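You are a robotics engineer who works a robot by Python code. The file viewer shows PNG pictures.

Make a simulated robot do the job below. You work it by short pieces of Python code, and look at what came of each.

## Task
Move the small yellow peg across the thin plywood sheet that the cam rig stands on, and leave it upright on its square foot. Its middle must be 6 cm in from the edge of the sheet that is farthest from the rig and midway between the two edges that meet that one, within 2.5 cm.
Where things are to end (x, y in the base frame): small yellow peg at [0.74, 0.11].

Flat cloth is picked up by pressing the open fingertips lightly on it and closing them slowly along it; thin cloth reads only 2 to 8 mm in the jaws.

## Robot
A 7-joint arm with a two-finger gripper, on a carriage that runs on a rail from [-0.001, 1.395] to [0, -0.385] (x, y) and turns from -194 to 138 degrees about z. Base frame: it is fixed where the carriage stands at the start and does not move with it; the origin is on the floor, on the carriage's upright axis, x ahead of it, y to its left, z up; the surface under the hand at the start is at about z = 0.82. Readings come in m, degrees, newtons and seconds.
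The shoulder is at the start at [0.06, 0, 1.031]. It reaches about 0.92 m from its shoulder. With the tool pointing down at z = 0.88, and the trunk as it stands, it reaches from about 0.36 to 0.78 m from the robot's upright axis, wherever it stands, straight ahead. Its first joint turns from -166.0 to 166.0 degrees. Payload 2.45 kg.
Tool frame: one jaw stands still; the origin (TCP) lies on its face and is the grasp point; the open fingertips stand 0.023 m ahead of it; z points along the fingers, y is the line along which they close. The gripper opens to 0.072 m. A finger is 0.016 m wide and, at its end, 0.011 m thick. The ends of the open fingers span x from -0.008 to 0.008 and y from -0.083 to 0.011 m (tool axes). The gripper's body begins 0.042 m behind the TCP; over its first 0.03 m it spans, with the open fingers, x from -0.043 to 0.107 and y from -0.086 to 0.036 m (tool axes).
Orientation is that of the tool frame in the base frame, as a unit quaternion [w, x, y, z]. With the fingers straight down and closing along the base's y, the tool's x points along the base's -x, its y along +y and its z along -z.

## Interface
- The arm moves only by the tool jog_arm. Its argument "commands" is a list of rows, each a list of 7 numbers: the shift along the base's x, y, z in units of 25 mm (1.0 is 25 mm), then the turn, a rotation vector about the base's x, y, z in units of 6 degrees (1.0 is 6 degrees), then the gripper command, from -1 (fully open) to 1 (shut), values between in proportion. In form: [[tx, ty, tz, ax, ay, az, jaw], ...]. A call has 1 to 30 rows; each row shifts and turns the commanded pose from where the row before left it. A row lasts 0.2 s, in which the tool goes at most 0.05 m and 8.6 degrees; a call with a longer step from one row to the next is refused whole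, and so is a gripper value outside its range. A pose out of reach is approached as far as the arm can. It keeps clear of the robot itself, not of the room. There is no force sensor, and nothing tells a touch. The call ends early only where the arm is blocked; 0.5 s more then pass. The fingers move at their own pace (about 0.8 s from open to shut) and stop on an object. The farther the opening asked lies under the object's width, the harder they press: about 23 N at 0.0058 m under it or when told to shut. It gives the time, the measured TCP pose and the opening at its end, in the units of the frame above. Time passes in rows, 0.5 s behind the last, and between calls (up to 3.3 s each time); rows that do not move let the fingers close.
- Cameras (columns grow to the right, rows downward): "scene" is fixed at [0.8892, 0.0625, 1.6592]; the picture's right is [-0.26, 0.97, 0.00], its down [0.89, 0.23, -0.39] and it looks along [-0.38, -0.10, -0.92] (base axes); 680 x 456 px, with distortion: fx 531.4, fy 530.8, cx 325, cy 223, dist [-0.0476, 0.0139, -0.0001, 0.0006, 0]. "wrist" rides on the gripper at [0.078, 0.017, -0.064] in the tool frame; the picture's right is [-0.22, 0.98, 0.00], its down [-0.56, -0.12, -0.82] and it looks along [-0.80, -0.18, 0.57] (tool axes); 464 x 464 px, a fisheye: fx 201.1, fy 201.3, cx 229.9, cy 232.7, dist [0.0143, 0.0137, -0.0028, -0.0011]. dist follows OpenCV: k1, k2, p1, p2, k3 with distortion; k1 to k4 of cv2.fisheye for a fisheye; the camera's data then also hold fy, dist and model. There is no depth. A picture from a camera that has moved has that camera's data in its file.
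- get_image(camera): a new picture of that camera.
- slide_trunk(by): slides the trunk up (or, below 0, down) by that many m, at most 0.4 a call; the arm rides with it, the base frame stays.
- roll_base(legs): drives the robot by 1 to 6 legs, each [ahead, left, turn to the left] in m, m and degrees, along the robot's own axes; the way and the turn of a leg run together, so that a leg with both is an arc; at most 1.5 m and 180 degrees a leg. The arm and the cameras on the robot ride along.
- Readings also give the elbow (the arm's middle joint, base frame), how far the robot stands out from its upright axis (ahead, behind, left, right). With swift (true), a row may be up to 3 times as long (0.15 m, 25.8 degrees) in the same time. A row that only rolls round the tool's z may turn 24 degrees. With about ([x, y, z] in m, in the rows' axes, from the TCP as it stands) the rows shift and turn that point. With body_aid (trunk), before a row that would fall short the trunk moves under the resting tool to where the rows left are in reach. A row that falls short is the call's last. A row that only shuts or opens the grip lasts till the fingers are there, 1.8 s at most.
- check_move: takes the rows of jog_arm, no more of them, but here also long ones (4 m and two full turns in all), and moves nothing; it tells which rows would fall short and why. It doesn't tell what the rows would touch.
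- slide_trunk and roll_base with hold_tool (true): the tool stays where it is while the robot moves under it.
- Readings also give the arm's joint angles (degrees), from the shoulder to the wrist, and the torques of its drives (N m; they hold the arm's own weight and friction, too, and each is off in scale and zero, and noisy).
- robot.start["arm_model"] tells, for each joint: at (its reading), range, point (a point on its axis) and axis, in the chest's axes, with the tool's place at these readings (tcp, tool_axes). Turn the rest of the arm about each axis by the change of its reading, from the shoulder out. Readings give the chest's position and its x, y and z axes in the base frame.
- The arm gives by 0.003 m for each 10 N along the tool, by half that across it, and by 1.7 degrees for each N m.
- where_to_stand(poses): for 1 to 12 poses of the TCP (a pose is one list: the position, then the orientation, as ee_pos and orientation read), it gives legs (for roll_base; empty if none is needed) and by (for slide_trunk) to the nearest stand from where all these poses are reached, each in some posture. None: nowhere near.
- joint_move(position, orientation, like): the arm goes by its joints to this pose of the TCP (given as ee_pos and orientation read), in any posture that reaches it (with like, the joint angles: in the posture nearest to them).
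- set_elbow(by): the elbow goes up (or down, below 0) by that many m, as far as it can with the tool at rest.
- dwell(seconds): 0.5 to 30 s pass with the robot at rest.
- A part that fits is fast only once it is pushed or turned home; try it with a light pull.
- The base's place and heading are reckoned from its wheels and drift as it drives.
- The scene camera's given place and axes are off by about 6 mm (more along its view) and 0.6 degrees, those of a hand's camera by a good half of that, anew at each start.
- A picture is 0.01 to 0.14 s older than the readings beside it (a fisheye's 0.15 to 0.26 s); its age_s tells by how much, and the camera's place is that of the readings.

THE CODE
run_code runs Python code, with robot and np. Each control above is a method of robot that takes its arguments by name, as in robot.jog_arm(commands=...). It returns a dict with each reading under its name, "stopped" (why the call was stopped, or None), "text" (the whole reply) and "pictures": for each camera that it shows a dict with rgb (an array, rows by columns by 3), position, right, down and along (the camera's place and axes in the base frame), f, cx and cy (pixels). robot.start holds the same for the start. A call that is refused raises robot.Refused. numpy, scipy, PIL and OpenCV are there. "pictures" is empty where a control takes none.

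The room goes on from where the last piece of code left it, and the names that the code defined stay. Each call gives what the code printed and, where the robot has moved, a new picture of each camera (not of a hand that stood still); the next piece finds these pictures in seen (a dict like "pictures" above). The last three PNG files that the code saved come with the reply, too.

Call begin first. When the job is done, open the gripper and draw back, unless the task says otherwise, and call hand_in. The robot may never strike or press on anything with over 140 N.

Request:
begin()

```text
The code runs in /workdir/runs/start0.
time: 0.0
ee_pos: [0.3875, -0.2467, 1.0222]
orientation: [0.0, 0.0, 1.0, -0.001]
gripper_width: 0.072
joint angles: [26.2, 17.5, -13.1, 118.3, -8.2, 52.2, -56.5]
joint torques: [-0.18, -10.51, -0.12, -3.68, -0.05, -0.03, -0.13]
elbow: [0.1971, -0.0774, 1.4068]
trunk travel left (down, up): [-0.514, 0.076]
robot x, y, heading: [0.003, 0.0027, -0.3]
stands out: [0.452, 0.228, 1.605, 0.595]
chest position: [-0.0004, -0.0001, 1.0306]
chest axes: [[1.0, 0.0, 0.0], [0.0, 1.0, 0.0], [0.0, 0.0, 1.0]]
at 0 s; pictures: scene, wrist
```

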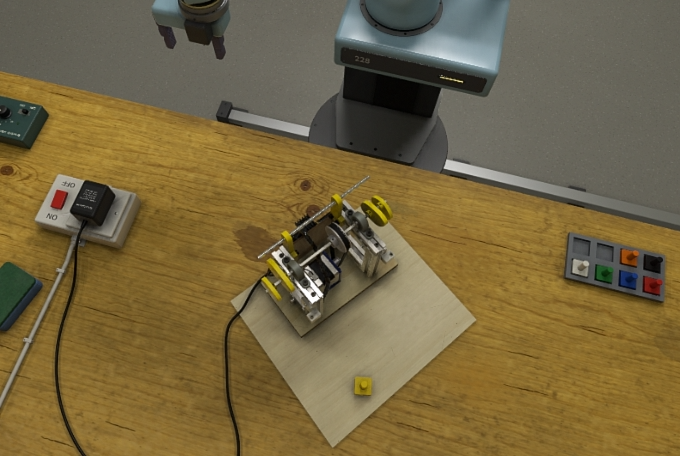

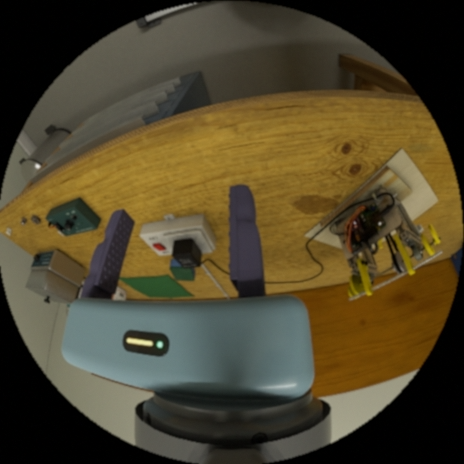

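```python
import cv2, numpy as np
from PIL import Image
s=robot.start
print(s.keys())
for k,v in s.items():
    if k not in('pictures',): print(k, v)
for c,p in s['pictures'].items():
    print(c,{k:v for k,v in p.items() if k!='rgb'})
sc=s['pictures']['scene']
def crop(p,x0,y0,x1,y1,k,name):
    im=Image.fromarray(p['rgb'][y0:y1,x0:x1]).resize(((x1-x0)*k,(y1-y0)*k),Image.BICUBIC); im.save(name)
crop(sc,210,150,500,456,4,'a.png')
crop(sc,333,356,393,416,14,'b.png')
```

```text
dict_keys(['stopped', 'text', 'time', 'ee_pos', 'orientation', 'gripper_width', 'joint angles', 'joint torques', 'elbow', 'trunk travel left (down, up)', 'robot x, y, heading', 'stands out', 'chest position', 'chest axes', 'pictures', 'arm_model'])
stopped None
text time: 0.0
ee_pos: [0.3875, -0.2467, 1.0222]
orientation: [0.0, 0.0, 1.0, -0.001]
gripper_width: 0.072
joint angles: [26.2, 17.5, -13.1, 118.3, -8.2, 52.2, -56.5]
joint torques: [-0.18, -10.51, -0.12, -3.68, -0.05, -0.03, -0.13]
elbow: [0.1971, -0.0774, 1.4068]
trunk travel left (down, up): [-0.514, 0.076]
robot x, y, heading: [0.003, 0.0027, -0.3]
stands out: [0.452, 0.228, 1.605, 0.595]
chest position: [-0.0004, -0.0001, 1.0306]
chest axes: [[1.0, 0.0, 0.0], [0.0, 1.0, 0.0], [0.0, 0.0, 1.0]]
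time 0.0
ee_pos [0.3875, -0.2467, 1.0222]
orientation [0.0, 0.0, 1.0, -0.001]
gripper_width 0.072
joint angles [26.2, 17.5, -13.1, 118.3, -8.2, 52.2, -56.5]
joint torques [-0.18, -10.51, -0.12, -3.68, -0.05, -0.03, -0.13]
elbow [0.1971, -0.0774, 1.4068]
trunk travel left (down, up) [-0.514, 0.076]
robot x, y, heading [0.003, 0.0027, -0.3]
stands out [0.452, 0.228, 1.605, 0.595]
chest position [-0.0004, -0.0001, 1.0306]
chest axes [[1.0, 0.0, 0.0], [0.0, 1.0, 0.0], [0.0, 0.0, 1.0]]
arm_model {'at': [26.19, 17.51, -13.13, 118.31, -8.19, 52.16, -56.45], 'range': [[-164.0, 164.0], [-84.0, 118.0], [-147.0, 147.0], [2.0, 147.0], [-164.0, 164.0], [-164.0, 164.0], [-172.0, 172.0]], 'point': [[0.06, 0.0, -0.1684], [0.06, 0.0, 0.0], [0.0929, -0.0162, 0.1161], [0.1976, -0.0774, 0.3759], [0.2737, -0.1425, 0.329], [0.3878, -0.2477, 0.1725], [0.3878, -0.2477, 0.1025]], 'axis': [[0.0, 0.0, -1.0], [0.4414, 0.8973, 0.0], [0.2699, -0.1328, 0.9537], [0.6242, 0.7783, -0.0683], [0.5175, -0.4774, -0.7102], [0.7216, 0.4786, -0.5002], [0.0, 0.0, -1.0]], 'slides': [False, False, False, False, False, False, False], 'tcp': [0.3878, -0.2477, -0.0091], 'tool_axes': [[-1.0, -0.0001, 0.0], [-0.0001, 1.0, 0.0], [0.0, 0.0, -1.0]]}
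scene {'position': array([0.8892, 0.0625, 1.6592]), 'right': array([-0.2555,  0.9668,  0.    ]), 'down': array([ 0.8885,  0.2348, -0.3942]), 'along': array([-0.3812, -0.1007, -0.919 ]), 'f': 531.4, 'cx': 325.0, 'cy': 223.0, 'fy': 530.8, 'dist': array([-0.0476,  0.0139, -0.0001,  0.0006,  0.    ]), 'model': 'radial', 'age_s': 0.089}
wrist {'position': array([ 0.3088, -0.2301,  1.0839]), 'right': array([ 2.181e-01,  9.760e-01, -2.000e-04]), 'down': array([ 0.5608, -0.1252,  0.8185]), 'along': array([ 0.7988, -0.1786, -0.5745]), 'f': 201.1, 'cx': 229.9, 'cy': 232.7, 'fy': 201.3, 'dist': array([ 0.0143,  0.0137, -0.0028, -0.0011]), 'model': 'fisheye', 'age_s': 0.193}
at 0 s; pictures: a.png, b.png
```

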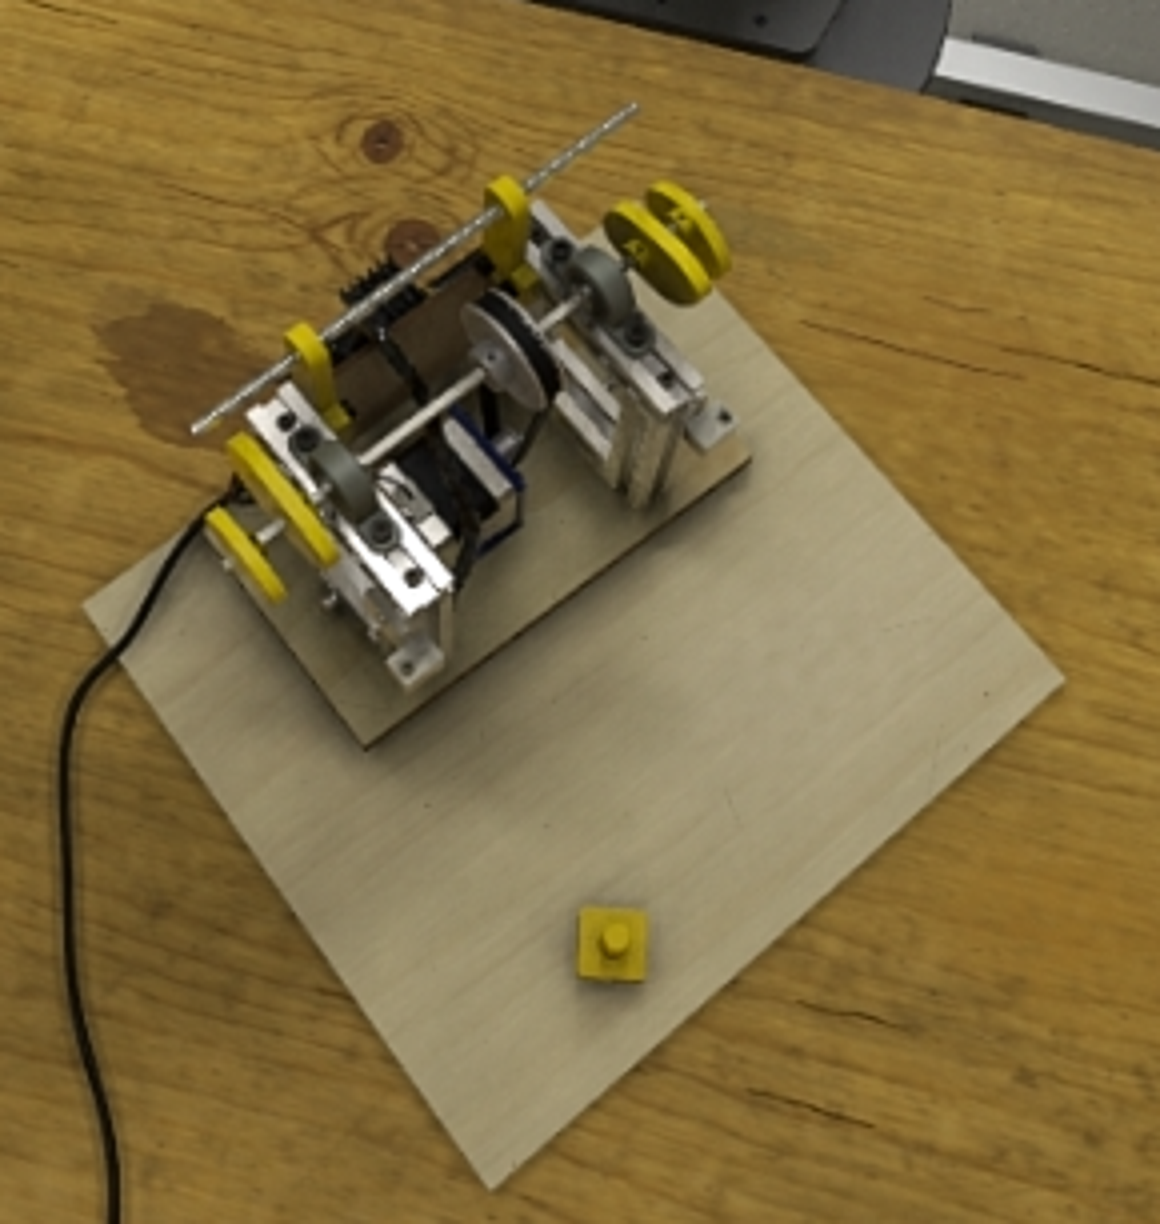

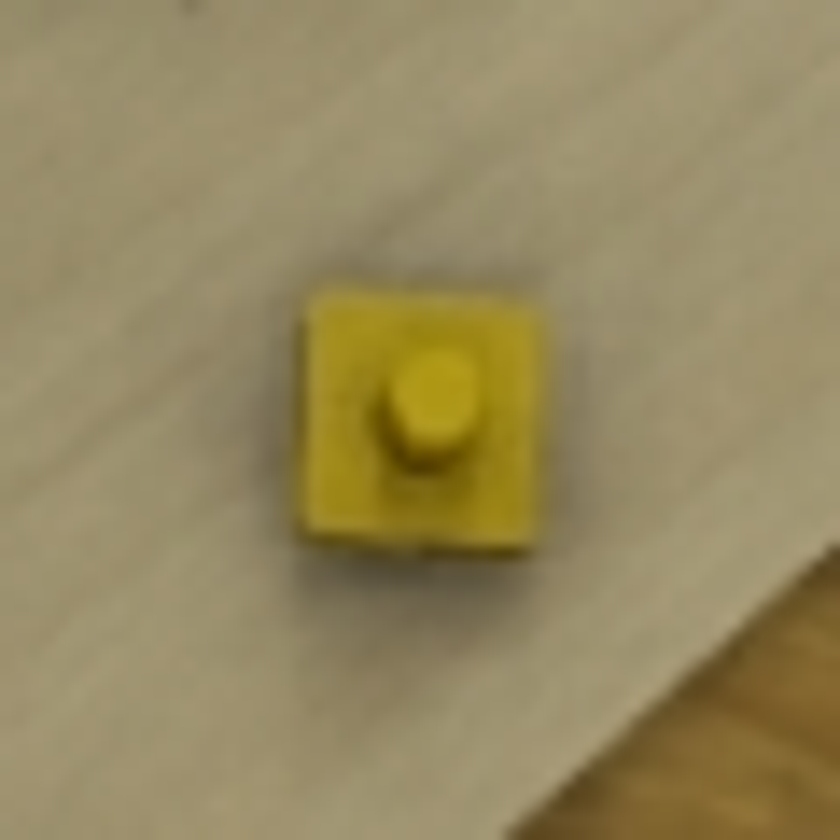

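```python
from scipy.spatial.transform import Rotation as Rot
def K(p): return np.array([[p['f'],0,p['cx']],[0,p['fy'],p['cy']],[0,0,1.]])
def Rm(p): return np.array([p['right'],p['down'],p['along']]).T
def ray(p,u,v):
    pt=np.array([[[u,v]]],float)
    if p['model']=='fisheye':
        x=(u-p['cx'])/p['f']; y=(v-p['cy'])/p['fy']; td=np.hypot(x,y); th=td; k=p['dist']
        for i in range(30): th=td/(1+k[0]*th**2+k[1]*th**4+k[2]*th**6+k[3]*th**8)
        d=np.array([np.sin(th)*x/td,np.sin(th)*y/td,np.cos(th)])
    else:
        n=cv2.undistortPoints(pt,K(p),np.array(p['dist']))[0,0]; d=np.array([n[0],n[1],1])
    d=Rm(p)@d
    return d/np.linalg.norm(d)
def onz(p,u,v,z):
    d=ray(p,u,v); o=np.array(p['position']); return o+d*(z-o[2])/d[2]
def proj(p,X):
    c=Rm(p).T@(np.array(X,float)-p['position'])
    if p['model']=='fisheye':
        r=np.hypot(c[0],c[1]); th=np.arctan2(r,c[2]); k=p['dist']
        td=th*(1+k[0]*th**2+k[1]*th**4+k[2]*th**6+k[3]*th**8)
        return np.array([p['cx']+p['f']*td*c[0]/r,p['cy']+p['fy']*td*c[1]/r])
    return cv2.projectPoints(c.reshape(1,1,3),np.zeros(3),np.zeros(3),K(p),np.array(p['dist']))[0].ravel()
def cp(x,y,x0,y0,k): return (x0+(x+.5)/k-.5,y0+(y+.5)/k-.5)
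C={n:onz(sc,*cp(x,y,210,150,4),0.823) for n,(x,y) in dict(L=(81,606),B=(493,1190),R=(1066,681),rb1=(366,748),rb2=(751,460)).items()}
print(C)
print(np.linalg.norm(C['L']-C['B']),np.linalg.norm(C['R']-C['B']))
m=(C['B']+C['R'])/2; e=C['R']-C['B']; e/=np.linalg.norm(e); n=np.array([-e[1],e[0],0]); print(m,n,m+0.06*n, C['L']-C['B'])
F=[onz(sc,*cp(x,y,333,356,14),0.83) for x,y in [(308,289),(547,299),(538,545),(303,534)]]
print(np.array(F),np.mean(F,0))
for z in (0.84,0.85,0.86,0.87): print(onz(sc,*cp(436,395,333,356,14),z))
print(proj(sc,[0.74,0.11,0.823]))
```

```text
{'L': array([ 0.71447262, -0.14255065,  0.823     ]), 'B': array([0.88405058, 0.0729723 , 0.823     ]), 'R': array([0.64354195, 0.24692343, 0.823     ]), 'rb1': array([ 0.74002333, -0.01572657,  0.823     ]), 'rb2': array([0.58438231, 0.10609727, 0.823     ])}
0.27423862840081253 0.29682216669433914
[0.76379627 0.15994787 0.823     ] [-0.58604497 -0.81027853  0.        ] [0.72863357 0.11133115 0.823     ] [-0.16957796 -0.21552295  0.        ]
[[0.77845308 0.07954377 0.83      ]
 [0.77290589 0.10482555 0.83      ]
 [0.79821335 0.10965138 0.83      ]
 [0.80349479 0.08505738 0.83      ]] [0.78826678 0.09476952 0.83      ]
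[0.78703833 0.09511452 0.84      ]
[0.78828542 0.09471639 0.85      ]
[0.78953251 0.09431826 0.86      ]
[0.7907796  0.09392014 0.87      ]
[379.26525843 357.22785136]
at 0 s; pictures: none, as the robot has not moved
```

```python
wr=s['pictures']['wrist']
crop(wr,294,140,464,320,6,'a.png')
```

```text
at 0 s; pictures: a.png
```

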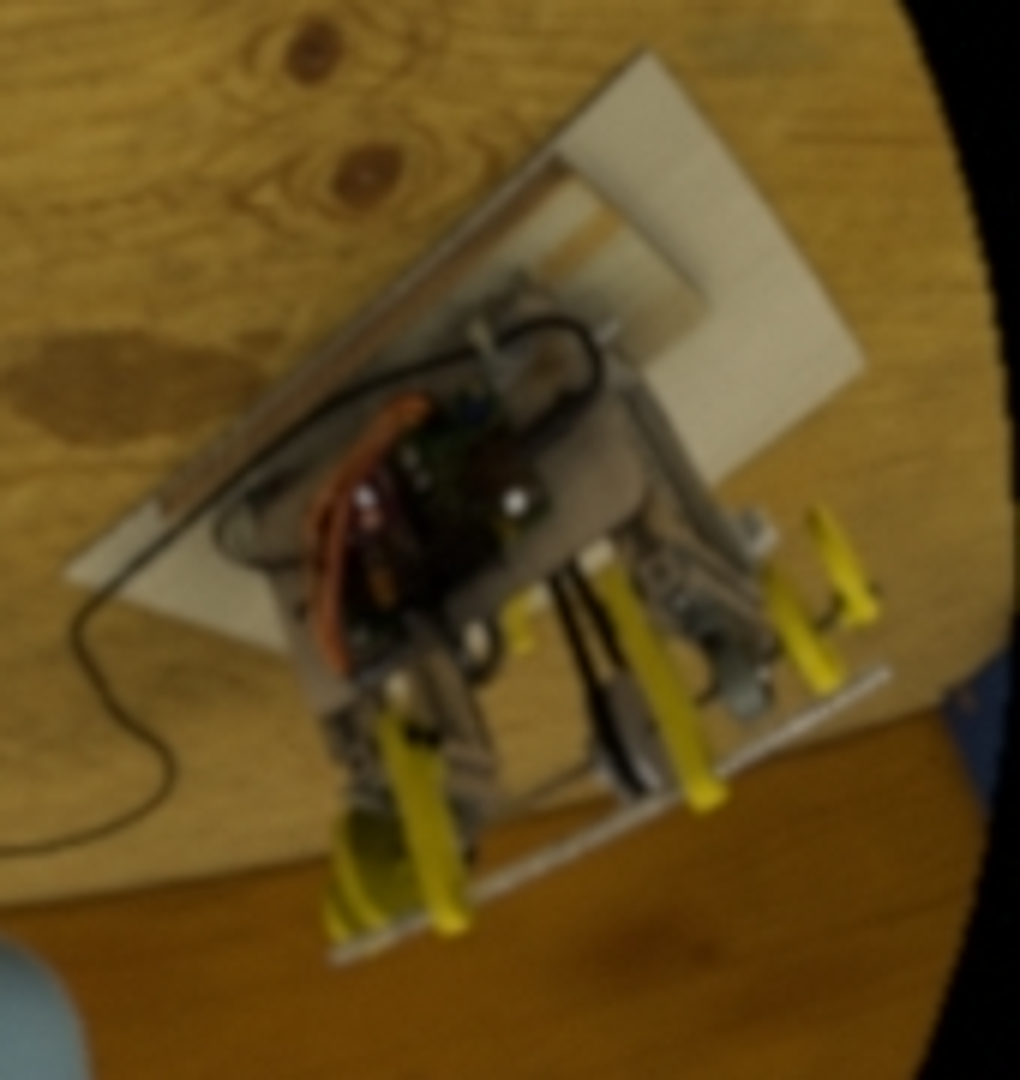

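```python
def tri(obs):
    A=np.zeros((3,3));b=np.zeros(3);L=[]
    for p,(u,v) in obs:
        d=ray(p,u,v);M=np.eye(3)-np.outer(d,d);A+=M;b+=M@p['position'];L.append((M,p['position']))
    X=np.linalg.solve(A,b)
    return X.round(4),[round(float(np.linalg.norm(M@(X-o))),4) for M,o in L]
pairs=dict(rodL=((193,432),(332,962)),rodR=((636,105),(888,672)),L=((81,606),(63,577)),R=((1066,681),(866,362)),knot1=((381,141),(314,50)),knot2=((410,243),(368,177)),
 postL=((300,335),(450,925)),postR=((503,188),(708,798)),cam1=((680,200),(860,610)),cam2=((645,220),(822,680)))
for n,(a,b) in pairs.items():
    print(n,tri([(sc,cp(*a,210,150,4)),(wr,cp(*b,294,140,6))]))
print(onz(wr,*cp(648,48,294,140,6),0.823))
```

```text
rodL (array([ 0.6872, -0.0831,  1.0017]), [0.0012, 0.0012])
rodR (array([0.5334, 0.0298, 1.0021]), [0.0021, 0.0021])
L (array([ 0.7154, -0.1411,  0.8279]), [0.0003, 0.0003])
R (array([0.6443, 0.2462, 0.8233]), [0.0008, 0.0008])
knot1 (array([ 0.4826, -0.0829,  0.8257]), [0.0013, 0.0013])
knot2 (array([ 0.5272, -0.0573,  0.8264]), [0.0013, 0.0013])
postL (array([ 0.6474, -0.0583,  1.0067]), [0.0015, 0.0015])
postR (array([ 0.5782, -0.0065,  1.0069]), [0.0016, 0.0016])
cam1 (array([0.5525, 0.0523, 0.9761]), [0.0021, 0.0021])
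cam2 (array([0.5684, 0.0422, 0.9866]), [0.0021, 0.0021])
[0.48669414 0.03389288 0.823     ]
at 0 s; pictures: none, as the robot has not moved
```

```python
from scipy.optimize import least_squares
am=s['arm_model']
AT=np.array(am['at']);PT=np.array(am['point']);AX=np.array(am['axis']);AX/=np.linalg.norm(AX,axis=1)[:,None];RG=np.array(am['range'])
print(np.array(am['tool_axes']))
def fk(q,chest=(0,0,1.0306),head=0):
    R=Rot.from_euler('z',head,degrees=True).as_matrix();t=np.array(chest,float);pts=[]
    for i in range(7):
        pts.append(R@PT[i]+t)
        Ri=Rot.from_rotvec(AX[i]*np.radians(q[i]-AT[i])).as_matrix()
        t=t+R@(PT[i]-Ri@PT[i]);R=R@Ri
    return R@np.array(am['tcp'])+t,R@np.array(am['tool_axes']).T,np.array(pts)
def ori(psi,lean):
    # tool x outward along heading psi, fingers lean outward by lean
    R0=np.array([[1,0,0],[0,-1,0],[0,0,-1.]]).T
    return Rot.from_euler('z',psi,degrees=True).as_matrix()@Rot.from_euler('y',-lean,degrees=True).as_matrix()@R0
def quat(R):
    x,y,z,w=Rot.from_matrix(R).as_quat();return [float(w),float(x),float(y),float(z)]
def q2R(q): return Rot.from_quat([q[1],q[2],q[3],q[0]]).as_matrix()
def ik(X,R,q0,chest):
    def f(q):
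        p,Rr,_=fk(q,chest)
        return np.r_[(p-X)*100,Rot.from_matrix(Rr@R.T).as_rotvec()*20,(q-q0)*0.0005]
    r=least_squares(f,np.clip(q0,RG[:,0]+1,RG[:,1]-1),bounds=(RG[:,0],RG[:,1]));return r.x,np.linalg.norm(r.fun[:6])
print(ori(-30,15).round(3))
for cy in (0.2,0.3):
  for cz in (1.03,1.1):
    for lean in (10,15,20):
      for X in ([0.788,0.095,0.86],[0.735,0.11,0.86]):
        q,e=ik(np.array(X),ori(-30,lean),np.array([15,70,0,40,0,60,100.]),(0,cy,cz))
        P=fk(q,(0,cy,cz))[2]
        print(cy,cz,lean,X[0],q.round(0),round(e,3),'elbow',P[3].round(3),'wrist',P[5].round(3))
```

```text
[[-1.e+00 -1.e-04  0.e+00]
 [-1.e-04  1.e+00  0.e+00]
 [ 0.e+00  0.e+00 -1.e+00]]
[[ 0.837 -0.5    0.224]
 [-0.483 -0.866 -0.129]
 [ 0.259  0.    -0.966]]
0.2 1.03 10 0.788 [ -2.  72. -30.  44.  10.  70. 172.] 0.0 elbow [0.457 0.198 1.122] wrist [0.761 0.111 1.039]
0.2 1.03 10 0.735 [ -8.  63. -30.  67.  16.  56. 171.] 0.0 elbow [0.436 0.231 1.185] wrist [0.708 0.126 1.039]
0.2 1.03 15 0.788 [ -6.  71. -35.  51.  17.  60. 172.] 0.0 elbow [0.453 0.219 1.136] wrist [0.747 0.118 1.035]
0.2 1.03 15 0.735 [-10.  62. -32.  72.  21.  47. 171.] 0.0 elbow [0.431 0.246 1.192] wrist [0.694 0.133 1.035]
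0.2 1.03 20 0.788 [ -9.  69. -37.  57.  23.  51. 172.] 0.0 elbow [0.449 0.236 1.145] wrist [0.734 0.126 1.031]
0.2 1.03 20 0.735 [-13.  61. -34.  76.  27.  39. 170.] 0.0 elbow [0.427 0.26  1.197] wrist [0.681 0.141 1.031]
0.2 1.1 10 0.788 [ -3.  79. -34.  42.  17.  65. 172.] 0.0 elbow [0.465 0.2   1.145] wrist [0.761 0.111 1.039]
0.2 1.1 10 0.735 [ -7.  69. -29.  66.  21.  49. 171.] 0.0 elbow [0.451 0.23  1.212] wrist [0.708 0.126 1.039]
0.2 1.1 15 0.788 [ -6.  77. -36.  50.  24.  56. 172.] 0.0 elbow [0.463 0.22  1.159] wrist [0.747 0.118 1.035]
0.2 1.1 15 0.735 [ -9.  68. -31.  71.  27.  41. 171.] 0.0 elbow [0.448 0.244 1.218] wrist [0.694 0.133 1.035]
0.2 1.1 20 0.788 [ -9.  76. -37.  56.  29.  46. 172.] 0.0 elbow [0.46  0.236 1.169] wrist [0.734 0.126 1.031]
0.2 1.1 20 0.735 [-11.  68. -32.  75.  33.  33. 169.] 0.0 elbow [0.444 0.257 1.223] wrist [0.681 0.141 1.031]
0.3 1.03 10 0.788 [ 10.  77. -21.  29.  -2.  77. 168.] 0.0 elbow [0.454 0.213 1.086] wrist [0.761 0.111 1.039]
0.3 1.03 10 0.735 [  3.  65. -27.  60.  12.  59. 164.] 0.0 elbow [0.441 0.26  1.17 ] wrist [0.708 0.126 1.039]
0.3 1.03 15 0.788 [  7.  73. -24.  41.   6.  64. 169.] 0.0 elbow [0.453 0.233 1.117] wrist [0.747 0.119 1.035]
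0.3 1.03 15 0.735 [  1.  64. -29.  66.  18.  50. 164.] 0.0 elbow [0.438 0.273 1.181] wrist [0.694 0.133 1.035]
0.3 1.03 20 0.788 [  5.  70. -27.  49.  13.  53. 170.] 0.0 elbow [0.451 0.25  1.135] wrist [0.734 0.126 1.031]
0.3 1.03 20 0.735 [ -1.  62. -30.  71.  25.  41. 163.] 0.0 elbow [0.435 0.285 1.189] wrist [0.681 0.141 1.031]
0.3 1.1 10 0.788 [ 11.  84. -20.  27.  -1.  72. 170.] 0.0 elbow [0.457 0.209 1.109] wrist [0.761 0.111 1.039]
0.3 1.1 10 0.735 [  4.  71. -26.  59.  17.  53. 165.] 0.0 elbow [0.454 0.256 1.197] wrist [0.708 0.126 1.039]
0.3 1.1 15 0.788 [  8.  79. -23.  39.   8.  58. 171.] 0.0 elbow [0.459 0.229 1.142] wrist [0.747 0.119 1.035]
0.3 1.1 15 0.735 [  2.  70. -27.  65.  23.  44. 164.] 0.0 elbow [0.452 0.269 1.207] wrist [0.694 0.133 1.035]
0.3 1.1 20 0.788 [  5.  77. -26.  48.  16.  47. 171.] 0.0 elbow [0.46  0.246 1.16 ] wrist [0.734 0.126 1.031]
0.3 1.1 20 0.735 [  0.  69. -28.  70.  30.  35. 163.] 0.0 elbow [0.45  0.279 1.216] wrist [0.681 0.141 1.031]
at 0 s; pictures: none, as the robot has not moved
```

```python
last=s
def show(r):
    print(r['stopped'],'pos',r['ee_pos'],'q',r['orientation'],'w',r['gripper_width'],'J',r['joint angles'],'elbow',r['elbow'],'chest',r['chest position'],'base',r['robot x, y, heading'],'T',r['joint torques'])
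def rows_to(X,R,jaw,step=0.02,ast=5,frm=None):
    p0,R0=(np.array(last['ee_pos']),q2R(last['orientation'])) if frm is None else frm
    d=np.array(X)-p0; rv=np.degrees(Rot.from_matrix(R@R0.T).as_rotvec()) if R is not None else np.zeros(3)
    n=int(max(1,np.ceil(np.linalg.norm(d)/step),np.ceil(np.linalg.norm(rv)/ast)))
    return [[*map(float,d/n/0.025),*map(float,rv/n/6),float(jaw)]]*n
def jog(rows,**k):
    global last
    for i in range(0,len(rows),30):
        last=robot.jog_arm(commands=rows[i:i+30],**k)
        if last['stopped']: print(last['text']);break
    show(last);return last
jog(rows_to([0.42,-0.2,1.17],None,-1,step=0.025))
last=robot.roll_base(legs=[[0,0.2,0]]);show(last);print(last['text'])
```

```text
None pos [0.4198, -0.2016, 1.1692] q [0.0, 0.0, 1.0, -0.002] w 0.072 J [19.3, 8.1, -11.3, 102.3, -22.1, 82.6, -54.8] elbow [0.1464, -0.0383, 1.426] chest [-0.0003, -0.0002, 1.0306] base [0.003, 0.0027, -0.3] T [-0.15, -8.99, 0.28, -5.07, -0.05, -0.04, -0.17]
None pos [0.4184, -0.0047, 1.17] q [0.0, -0.001, 1.0, -0.001] w 0.072 J [19.4, 8.1, -11.3, 102.3, -22.1, 82.7, -54.9] elbow [0.1435, 0.1608, 1.4262] chest [0.0005, 0.1972, 1.0303] base [-0.0022, 0.1979, -0.2] T [-0.16, -8.96, 0.33, -5.03, -0.07, 0.03, -0.17]
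time: 3.7
ee_pos: [0.4184, -0.0047, 1.17]
orientation: [0.0, -0.001, 1.0, -0.001]
gripper_width: 0.072
joint angles: [19.4, 8.1, -11.3, 102.3, -22.1, 82.7, -54.9]
joint torques: [-0.16, -8.96, 0.33, -5.03, -0.07, 0.03, -0.17]
elbow: [0.1435, 0.1608, 1.4262]
trunk travel left (down, up): [-0.514, 0.076]
robot x, y, heading: [-0.0022, 0.1979, -0.2]
stands out: [0.483, 0.228, 1.408, 0.792]
chest position: [0.0005, 0.1972, 1.0303]
chest axes: [[1.0, 0.0016, 0.0], [-0.0016, 1.0, -0.0001], [0.0, 0.0001, 1.0]]
at 4 s; pictures: scene, wrist
```

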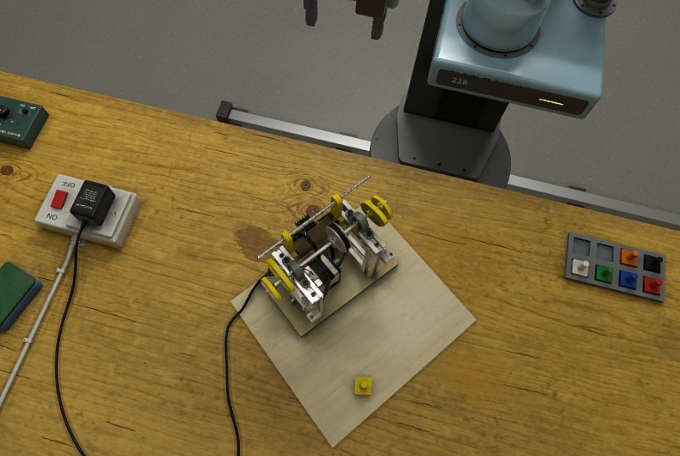

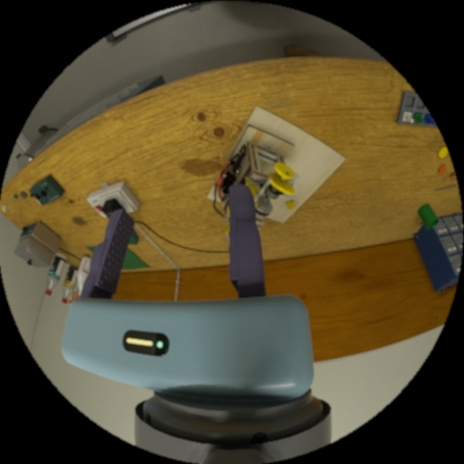

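```python
V=[seen['wrist']]
r1=rows_to([0.60,0.22,1.14],None,-1,step=0.025)
r2=[[0,0,0,0,0,-170/6/17,-1]]*17
r2=[[0,0,0,0,0,-170/6/22,-1]]*22
print(len(r1))
c=robot.check_move(commands=[[*np.sum(r1,0)[:6],-1],[0,0,0,0,0,-85/6,-1],[0,0,0,0,0,-85/6,-1]]);print(c['text'])
jog(r1);V.append(last['pictures']['wrist'])
Image.fromarray(V[-1]['rgb']).resize((928,928),Image.BICUBIC).save('a.png')
jog(r2)
```

```text
12
every row is in reach
None pos [0.5997, 0.2221, 1.1383] q [0.0, -0.001, 1.0, -0.001] w 0.072 J [-3.5, 27.2, -1.6, 79.2, -24.9, 87.6, -23.8] elbow [0.28, 0.2097, 1.3736] chest [-0.0004, 0.1971, 1.0302] base [-0.0015, 0.1985, 0.1] T [-0.05, -13.97, 0.05, -5.07, -0.1, 0.04, -0.16]
Traceback (most recent call last):
  File "code7", line 8, in <module>
    jog(r1);V.append(last['pictures']['wrist'])
                     ~~~~~~~~~~~~~~~~^^^^^^^^^
KeyError: 'wrist'
at 7 s; pictures: scene, wrist
```

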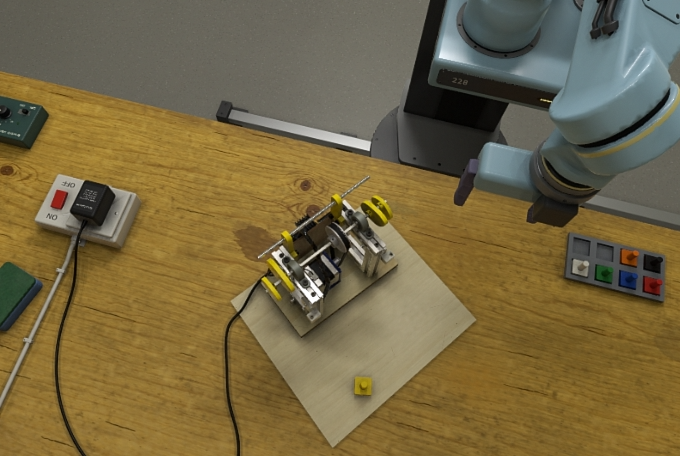

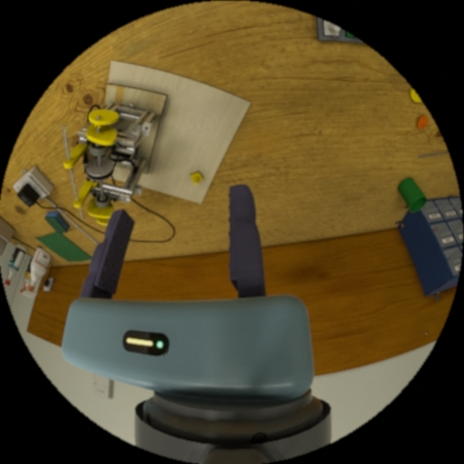

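```python
V.append(seen['wrist'])
def big(p,name,k=2): Image.fromarray(p['rgb']).resize((p['rgb'].shape[1]*k,p['rgb'].shape[0]*k),Image.BICUBIC).save(name)
crop(V[-1],50,45,270,235,5,'a.png')
jog(r2)
```

```text
None pos [0.6002, 0.2213, 1.1402] q [-0.001, 0.996, 0.088, -0.002] w 0.072 J [-28.0, 32.1, -42.1, 78.9, -6.1, 92.2, 127.9] elbow [0.2841, 0.2879, 1.3593] chest [-0.0005, 0.1971, 1.0302] base [-0.0015, 0.1985, 0.1] T [0.01, -14.31, -2.67, -4.33, 0.14, 0.06, -0.15]
at 12 s; pictures: scene, wrist, a.png
```

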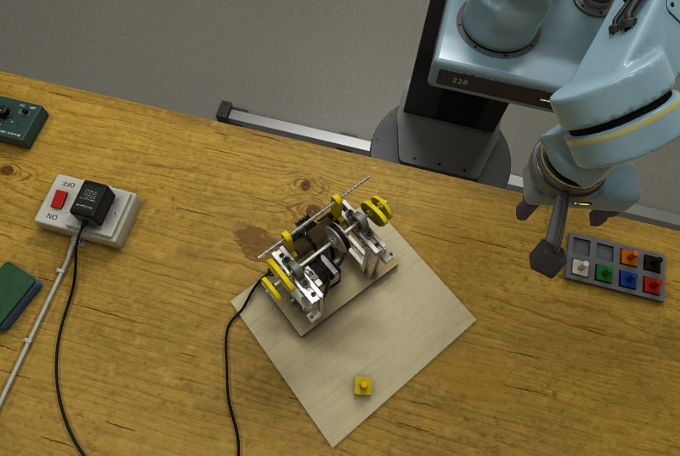

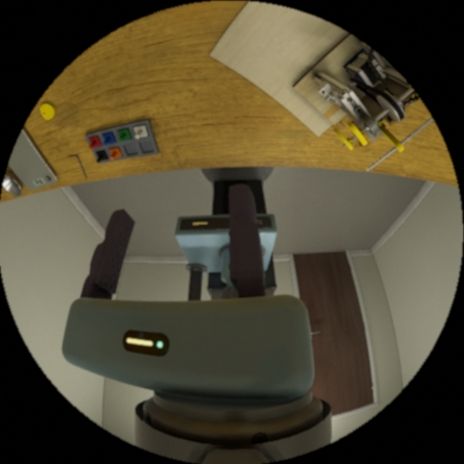

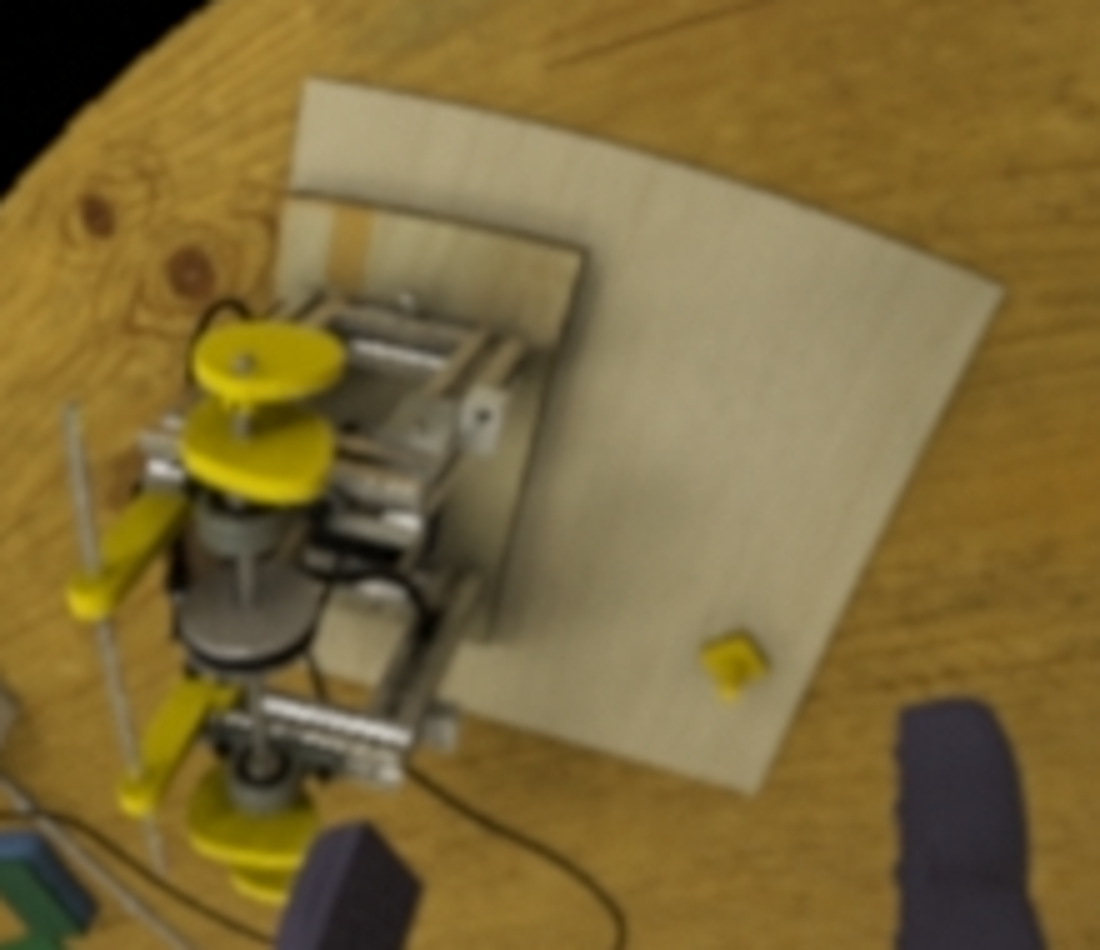

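```python
V.append(seen['wrist'])
w1=V[1]
pairs=dict(B=((493,1190),(755,796)),R=((1066,681),(1005,289)),rb2=((751,460),(585,252)),rb1=((366,748),(490,640)),brR=((724,417),(484,414)),brL=((407,667),(440,727)),knot1=((381,141),(97,216)),knot2=((410,243),(190,274)),pegtop=((616,938),(729,690)),rodR=((636,105),(70,405)),frL=((408,612),(400,775)))
for n,(a,b) in pairs.items():
    print(n,tri([(sc,cp(*a,210,150,4)),(w1,cp(*b,50,45,5))]))
print(tri([(wr,cp(648,48,294,140,6)),(w1,cp(306,77,50,45,5))]))
Rg=ori(5,14)
ra=rows_to([0.75,0.15,1.06],Rg,-1,step=0.02)
rb=rows_to([0.785,0.10,0.96],Rg,-1,step=0.015,frm=(np.array([0.75,0.15,1.06]),Rg))
rc=rows_to([0.79,0.09,0.855],Rg,-1,step=0.03,frm=(np.array([0.785,0.10,0.96]),Rg))
print(len(ra+rb+rc));print(robot.check_move(commands=ra+rb+rc)['text'])
```

```text
B (array([0.8854, 0.0758, 0.8326]), [0.0032, 0.0032])
R (array([0.6469, 0.2473, 0.8324]), [0.0025, 0.0025])
rb2 (array([0.5919, 0.1077, 0.8384]), [0.003, 0.003])
rb1 (array([ 0.7452, -0.011 ,  0.838 ]), [0.0041, 0.0041])
brR (array([0.6107, 0.0901, 0.9269]), [0.0031, 0.0031])
brL (array([0.728 , 0.002 , 0.9195]), [0.0032, 0.0032])
knot1 (array([ 0.4875, -0.079 ,  0.8291]), [0.0041, 0.0041])
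knot2 (array([ 0.5316, -0.0533,  0.829 ]), [0.0044, 0.0044])
pegtop (array([0.7913, 0.0975, 0.8577]), [0.0034, 0.0034])
rodR (array([0.5368, 0.033 , 1.0057]), [0.0033, 0.0033])
frL (array([0.7182, 0.001 , 0.955 ]), [0.004, 0.004])
(array([0.4882, 0.0337, 0.8228]), [0.0014, 0.0014])
22
every row is in reach
at 12 s; pictures: scene, wrist
```

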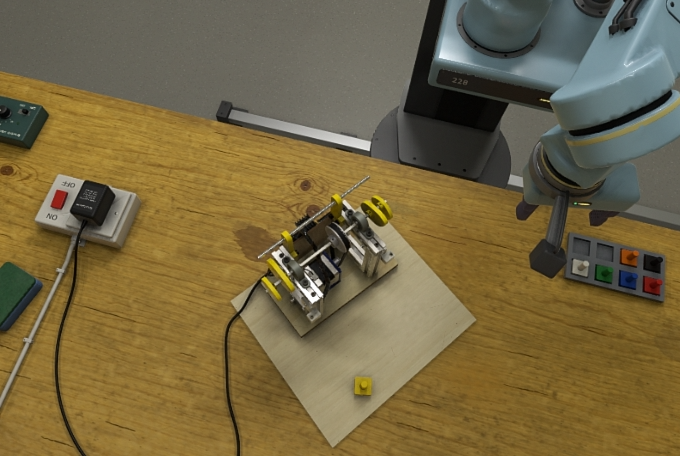

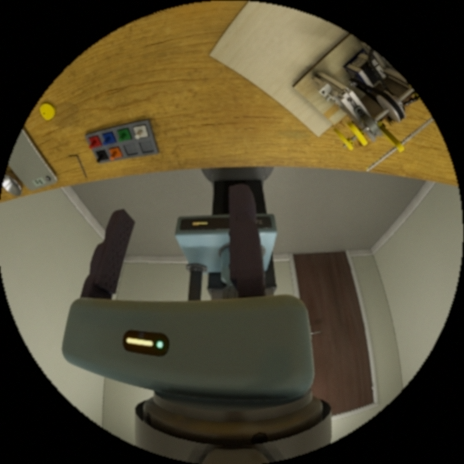

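```python
def pic(c='wrist'): return robot.get_image(camera=c)['pictures'][c]
jog(ra);V.append(pic());big(V[-1],'a.png')
jog(rows_to([0.785,0.11,0.96],Rg,-1,step=0.015))
```

```text
None pos [0.7477, 0.1512, 1.0614] q [-0.005, 0.991, 0.042, 0.123] w 0.072 J [-11.6, 51.2, -38.3, 57.3, 13.4, 79.3, 130.4] elbow [0.39, 0.2403, 1.2635] chest [-0.0007, 0.1973, 1.0302] base [-0.0015, 0.1985, 0.1] T [0.18, -18.77, -3.33, -3.99, 0.36, -0.03, -0.16]
None pos [0.7877, 0.109, 0.9582] q [-0.005, 0.991, 0.042, 0.123] w 0.072 J [-4.7, 63.2, -35.3, 49.1, 18.8, 73.8, 129.8] elbow [0.4391, 0.2065, 1.1856] chest [-0.0005, 0.1972, 1.0302] base [-0.0015, 0.1985, 0.1] T [-0.59, -20.68, -2.92, -3.81, 0.39, -0.03, -0.09]
at 16 s; pictures: scene, wrist, a.png
```

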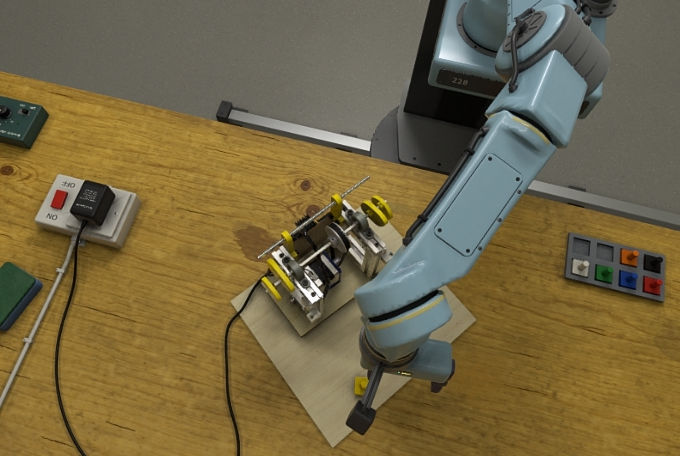

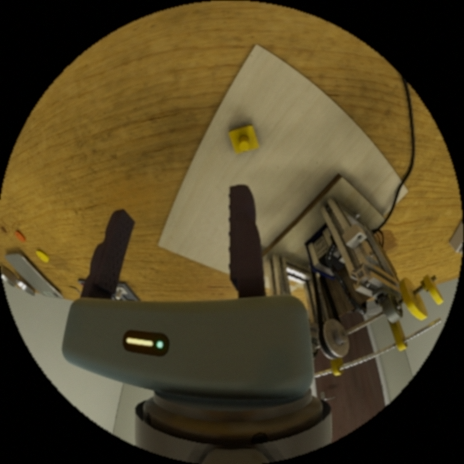

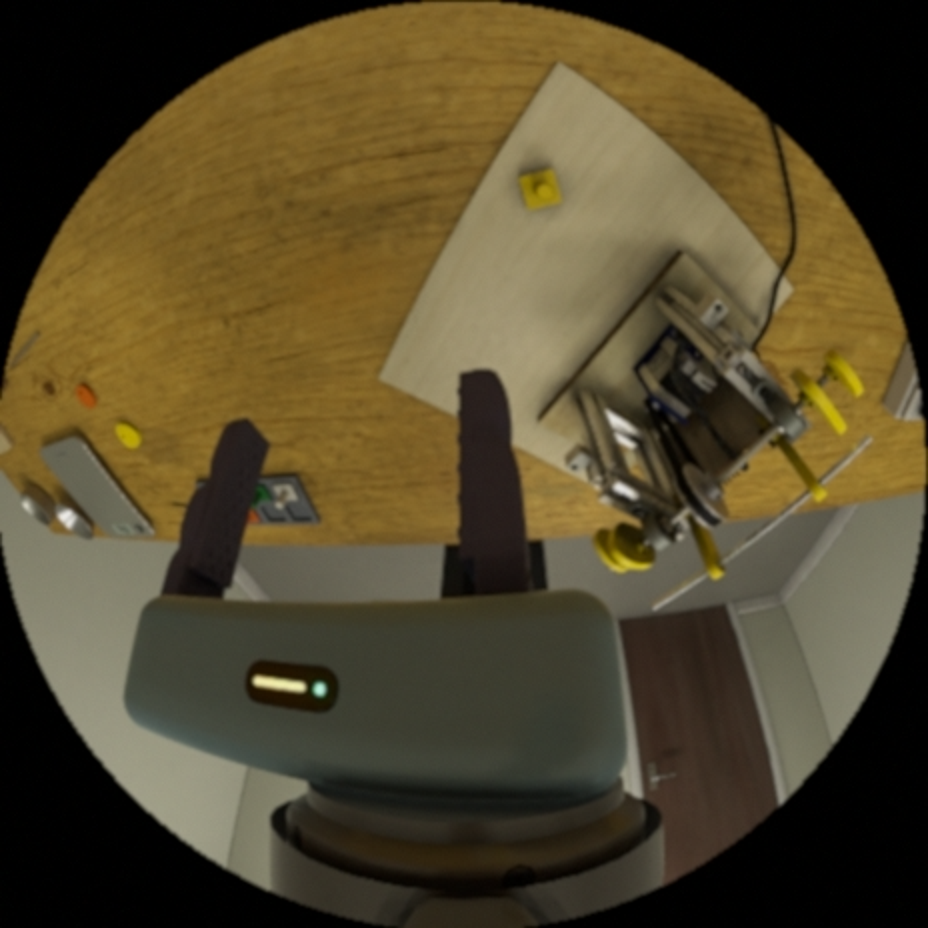

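```python
V.append(seen['wrist'])
def snap():
    global last
    last=robot.dwell(seconds=0.5); p=pic(); p['tcp']=np.array(last['ee_pos']);p['R']=q2R(last['orientation']); return p
def around(p,X,h,k,name):
    u,v=proj(p,X).round().astype(int); crop(p,u-h,v-h,u+h,v+h,k,name); print(name,'origin',u-h,v-h,'k',k); return (u-h,v-h,k)
PEG=np.array([0.79,0.096,0.84])
A=snap();oA=around(A,PEG,30,14,'a.png')
jog(rows_to([0.775,0.16,0.905],Rg,-1,step=0.012))
B=snap();oB=around(B,PEG,30,14,'b.png')
jog(rows_to([0.79,0.09,0.905],Rg,-1,step=0.012))
Cc=snap();oC=around(Cc,PEG,30,14,'c.png')
```

```text
a.png origin 217 115 k 14
None pos [0.7751, 0.1593, 0.9046] q [-0.005, 0.992, 0.046, 0.121] w 0.072 J [-10.7, 63.7, -34.3, 58.7, 23.8, 63.2, 133.0] elbow [0.4353, 0.2471, 1.1826] chest [-0.0004, 0.1972, 1.0302] base [-0.0015, 0.1985, 0.1] T [-0.12, -20.58, -3.52, -3.91, 0.32, -0.03, -0.15]
b.png origin 285 119 k 14
None pos [0.7897, 0.09, 0.9064] q [-0.005, 0.992, 0.042, 0.12] w 0.072 J [-2.6, 67.6, -34.0, 48.5, 21.4, 69.6, 129.3] elbow [0.4482, 0.1956, 1.157] chest [-0.0004, 0.1972, 1.0302] base [-0.0015, 0.1984, 0.1] T [-0.56, -21.01, -3.28, -3.8, 0.32, -0.04, -0.07]
c.png origin 197 139 k 14
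at 21 s; pictures: scene, wrist, a.png, b.png, c.png
```

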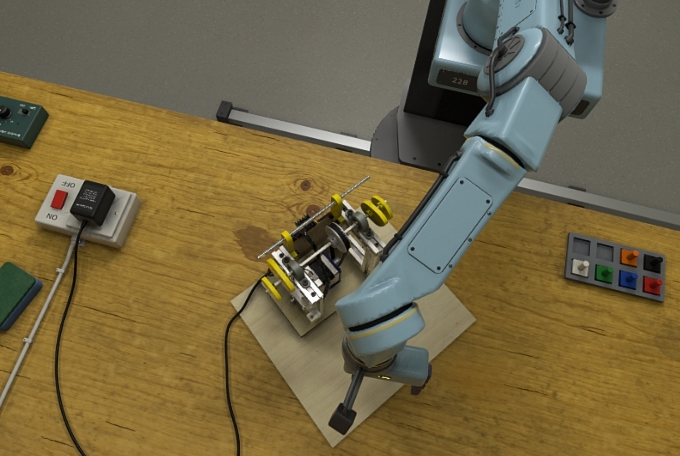

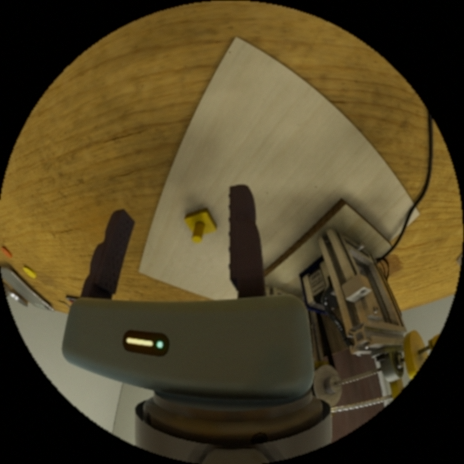

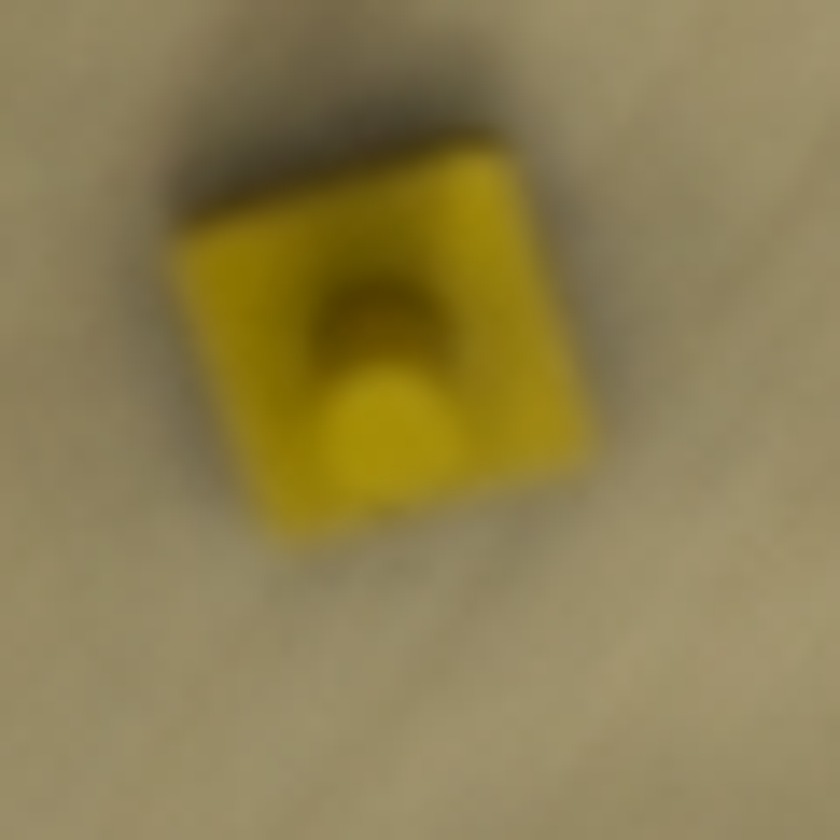

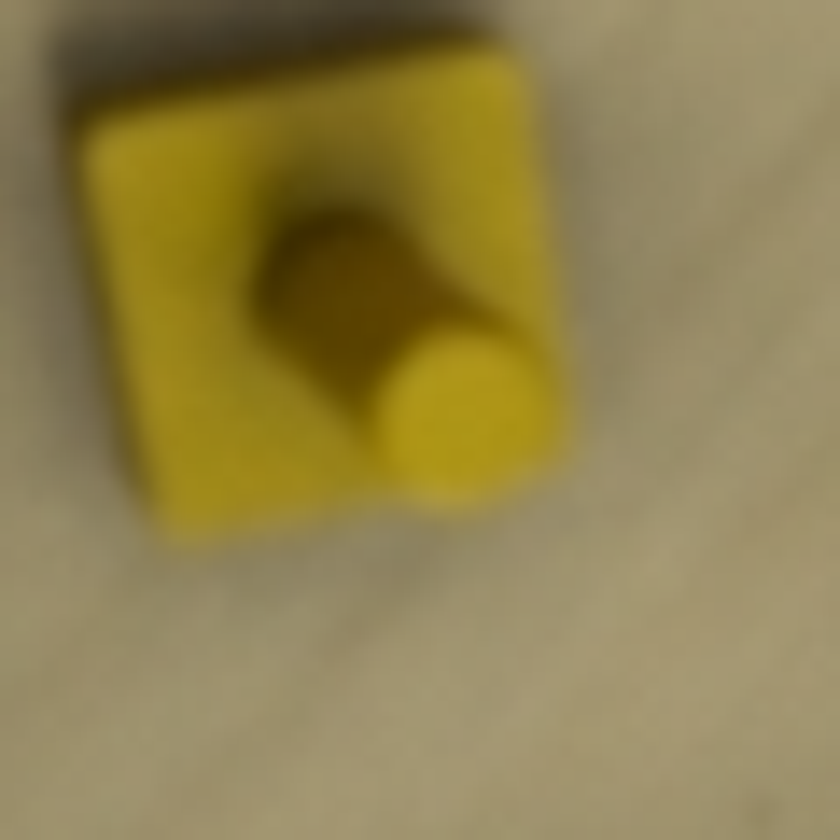

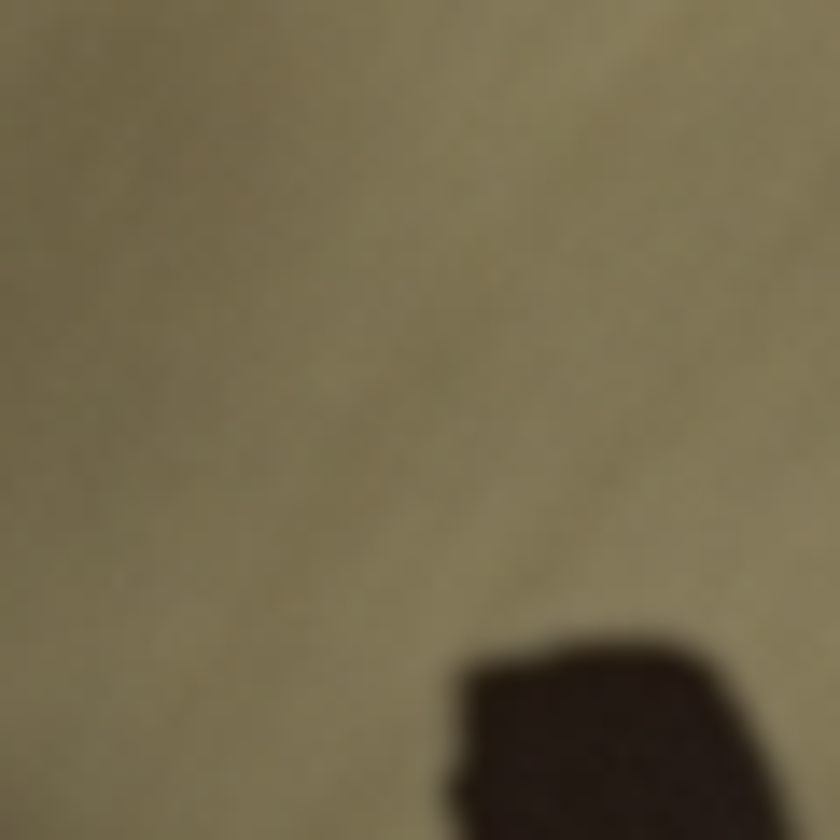

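```python
N=seen['wrist']
crop(N,170,195,230,255,14,'a.png')
big(B,'b.png');big(Cc,'c.png')
ptsA=dict(c1=(165,243),c2=(503,135),c3=(607,455),c4=(280,553),top=(392,437))
ptsB=dict(c1=(78,128),c2=(522,33),c3=(577,455),c4=(170,555),top=(465,420))
for n in ptsA: print(n,tri([(A,cp(*ptsA[n],*oA)),(B,cp(*ptsB[n],*oB))]))
print('now',onz(N,200,222,0.83))
for nm,p,pts in (('A',A,[(257,44),(158,245),(409,191)]),('N',N,[(237,37),(138,272),(420,213)])):
    print(nm,[onz(p,*uv,0.825).round(4) for uv in pts])
```

```text
c1 (array([0.8036, 0.1133, 0.8305]), [0.0005, 0.0005])
c2 (array([0.8093, 0.0882, 0.8304]), [0.0005, 0.0005])
c3 (array([0.7835, 0.0823, 0.8285]), [0.0006, 0.0006])
c4 (array([0.7782, 0.1078, 0.8304]), [0.0005, 0.0005])
top (array([0.7932, 0.098 , 0.8515]), [0.0007, 0.0007])
now [0.73226854 0.13233836 0.83      ]
A [array([0.8902, 0.0754, 0.825 ]), array([0.6465, 0.2495, 0.825 ]), array([ 0.7214, -0.1415,  0.825 ])]
N [array([0.8899, 0.0763, 0.825 ]), array([0.6449, 0.2528, 0.825 ]), array([ 0.723 , -0.1384,  0.825 ])]
at 21 s; pictures: a.png, b.png, c.png
```

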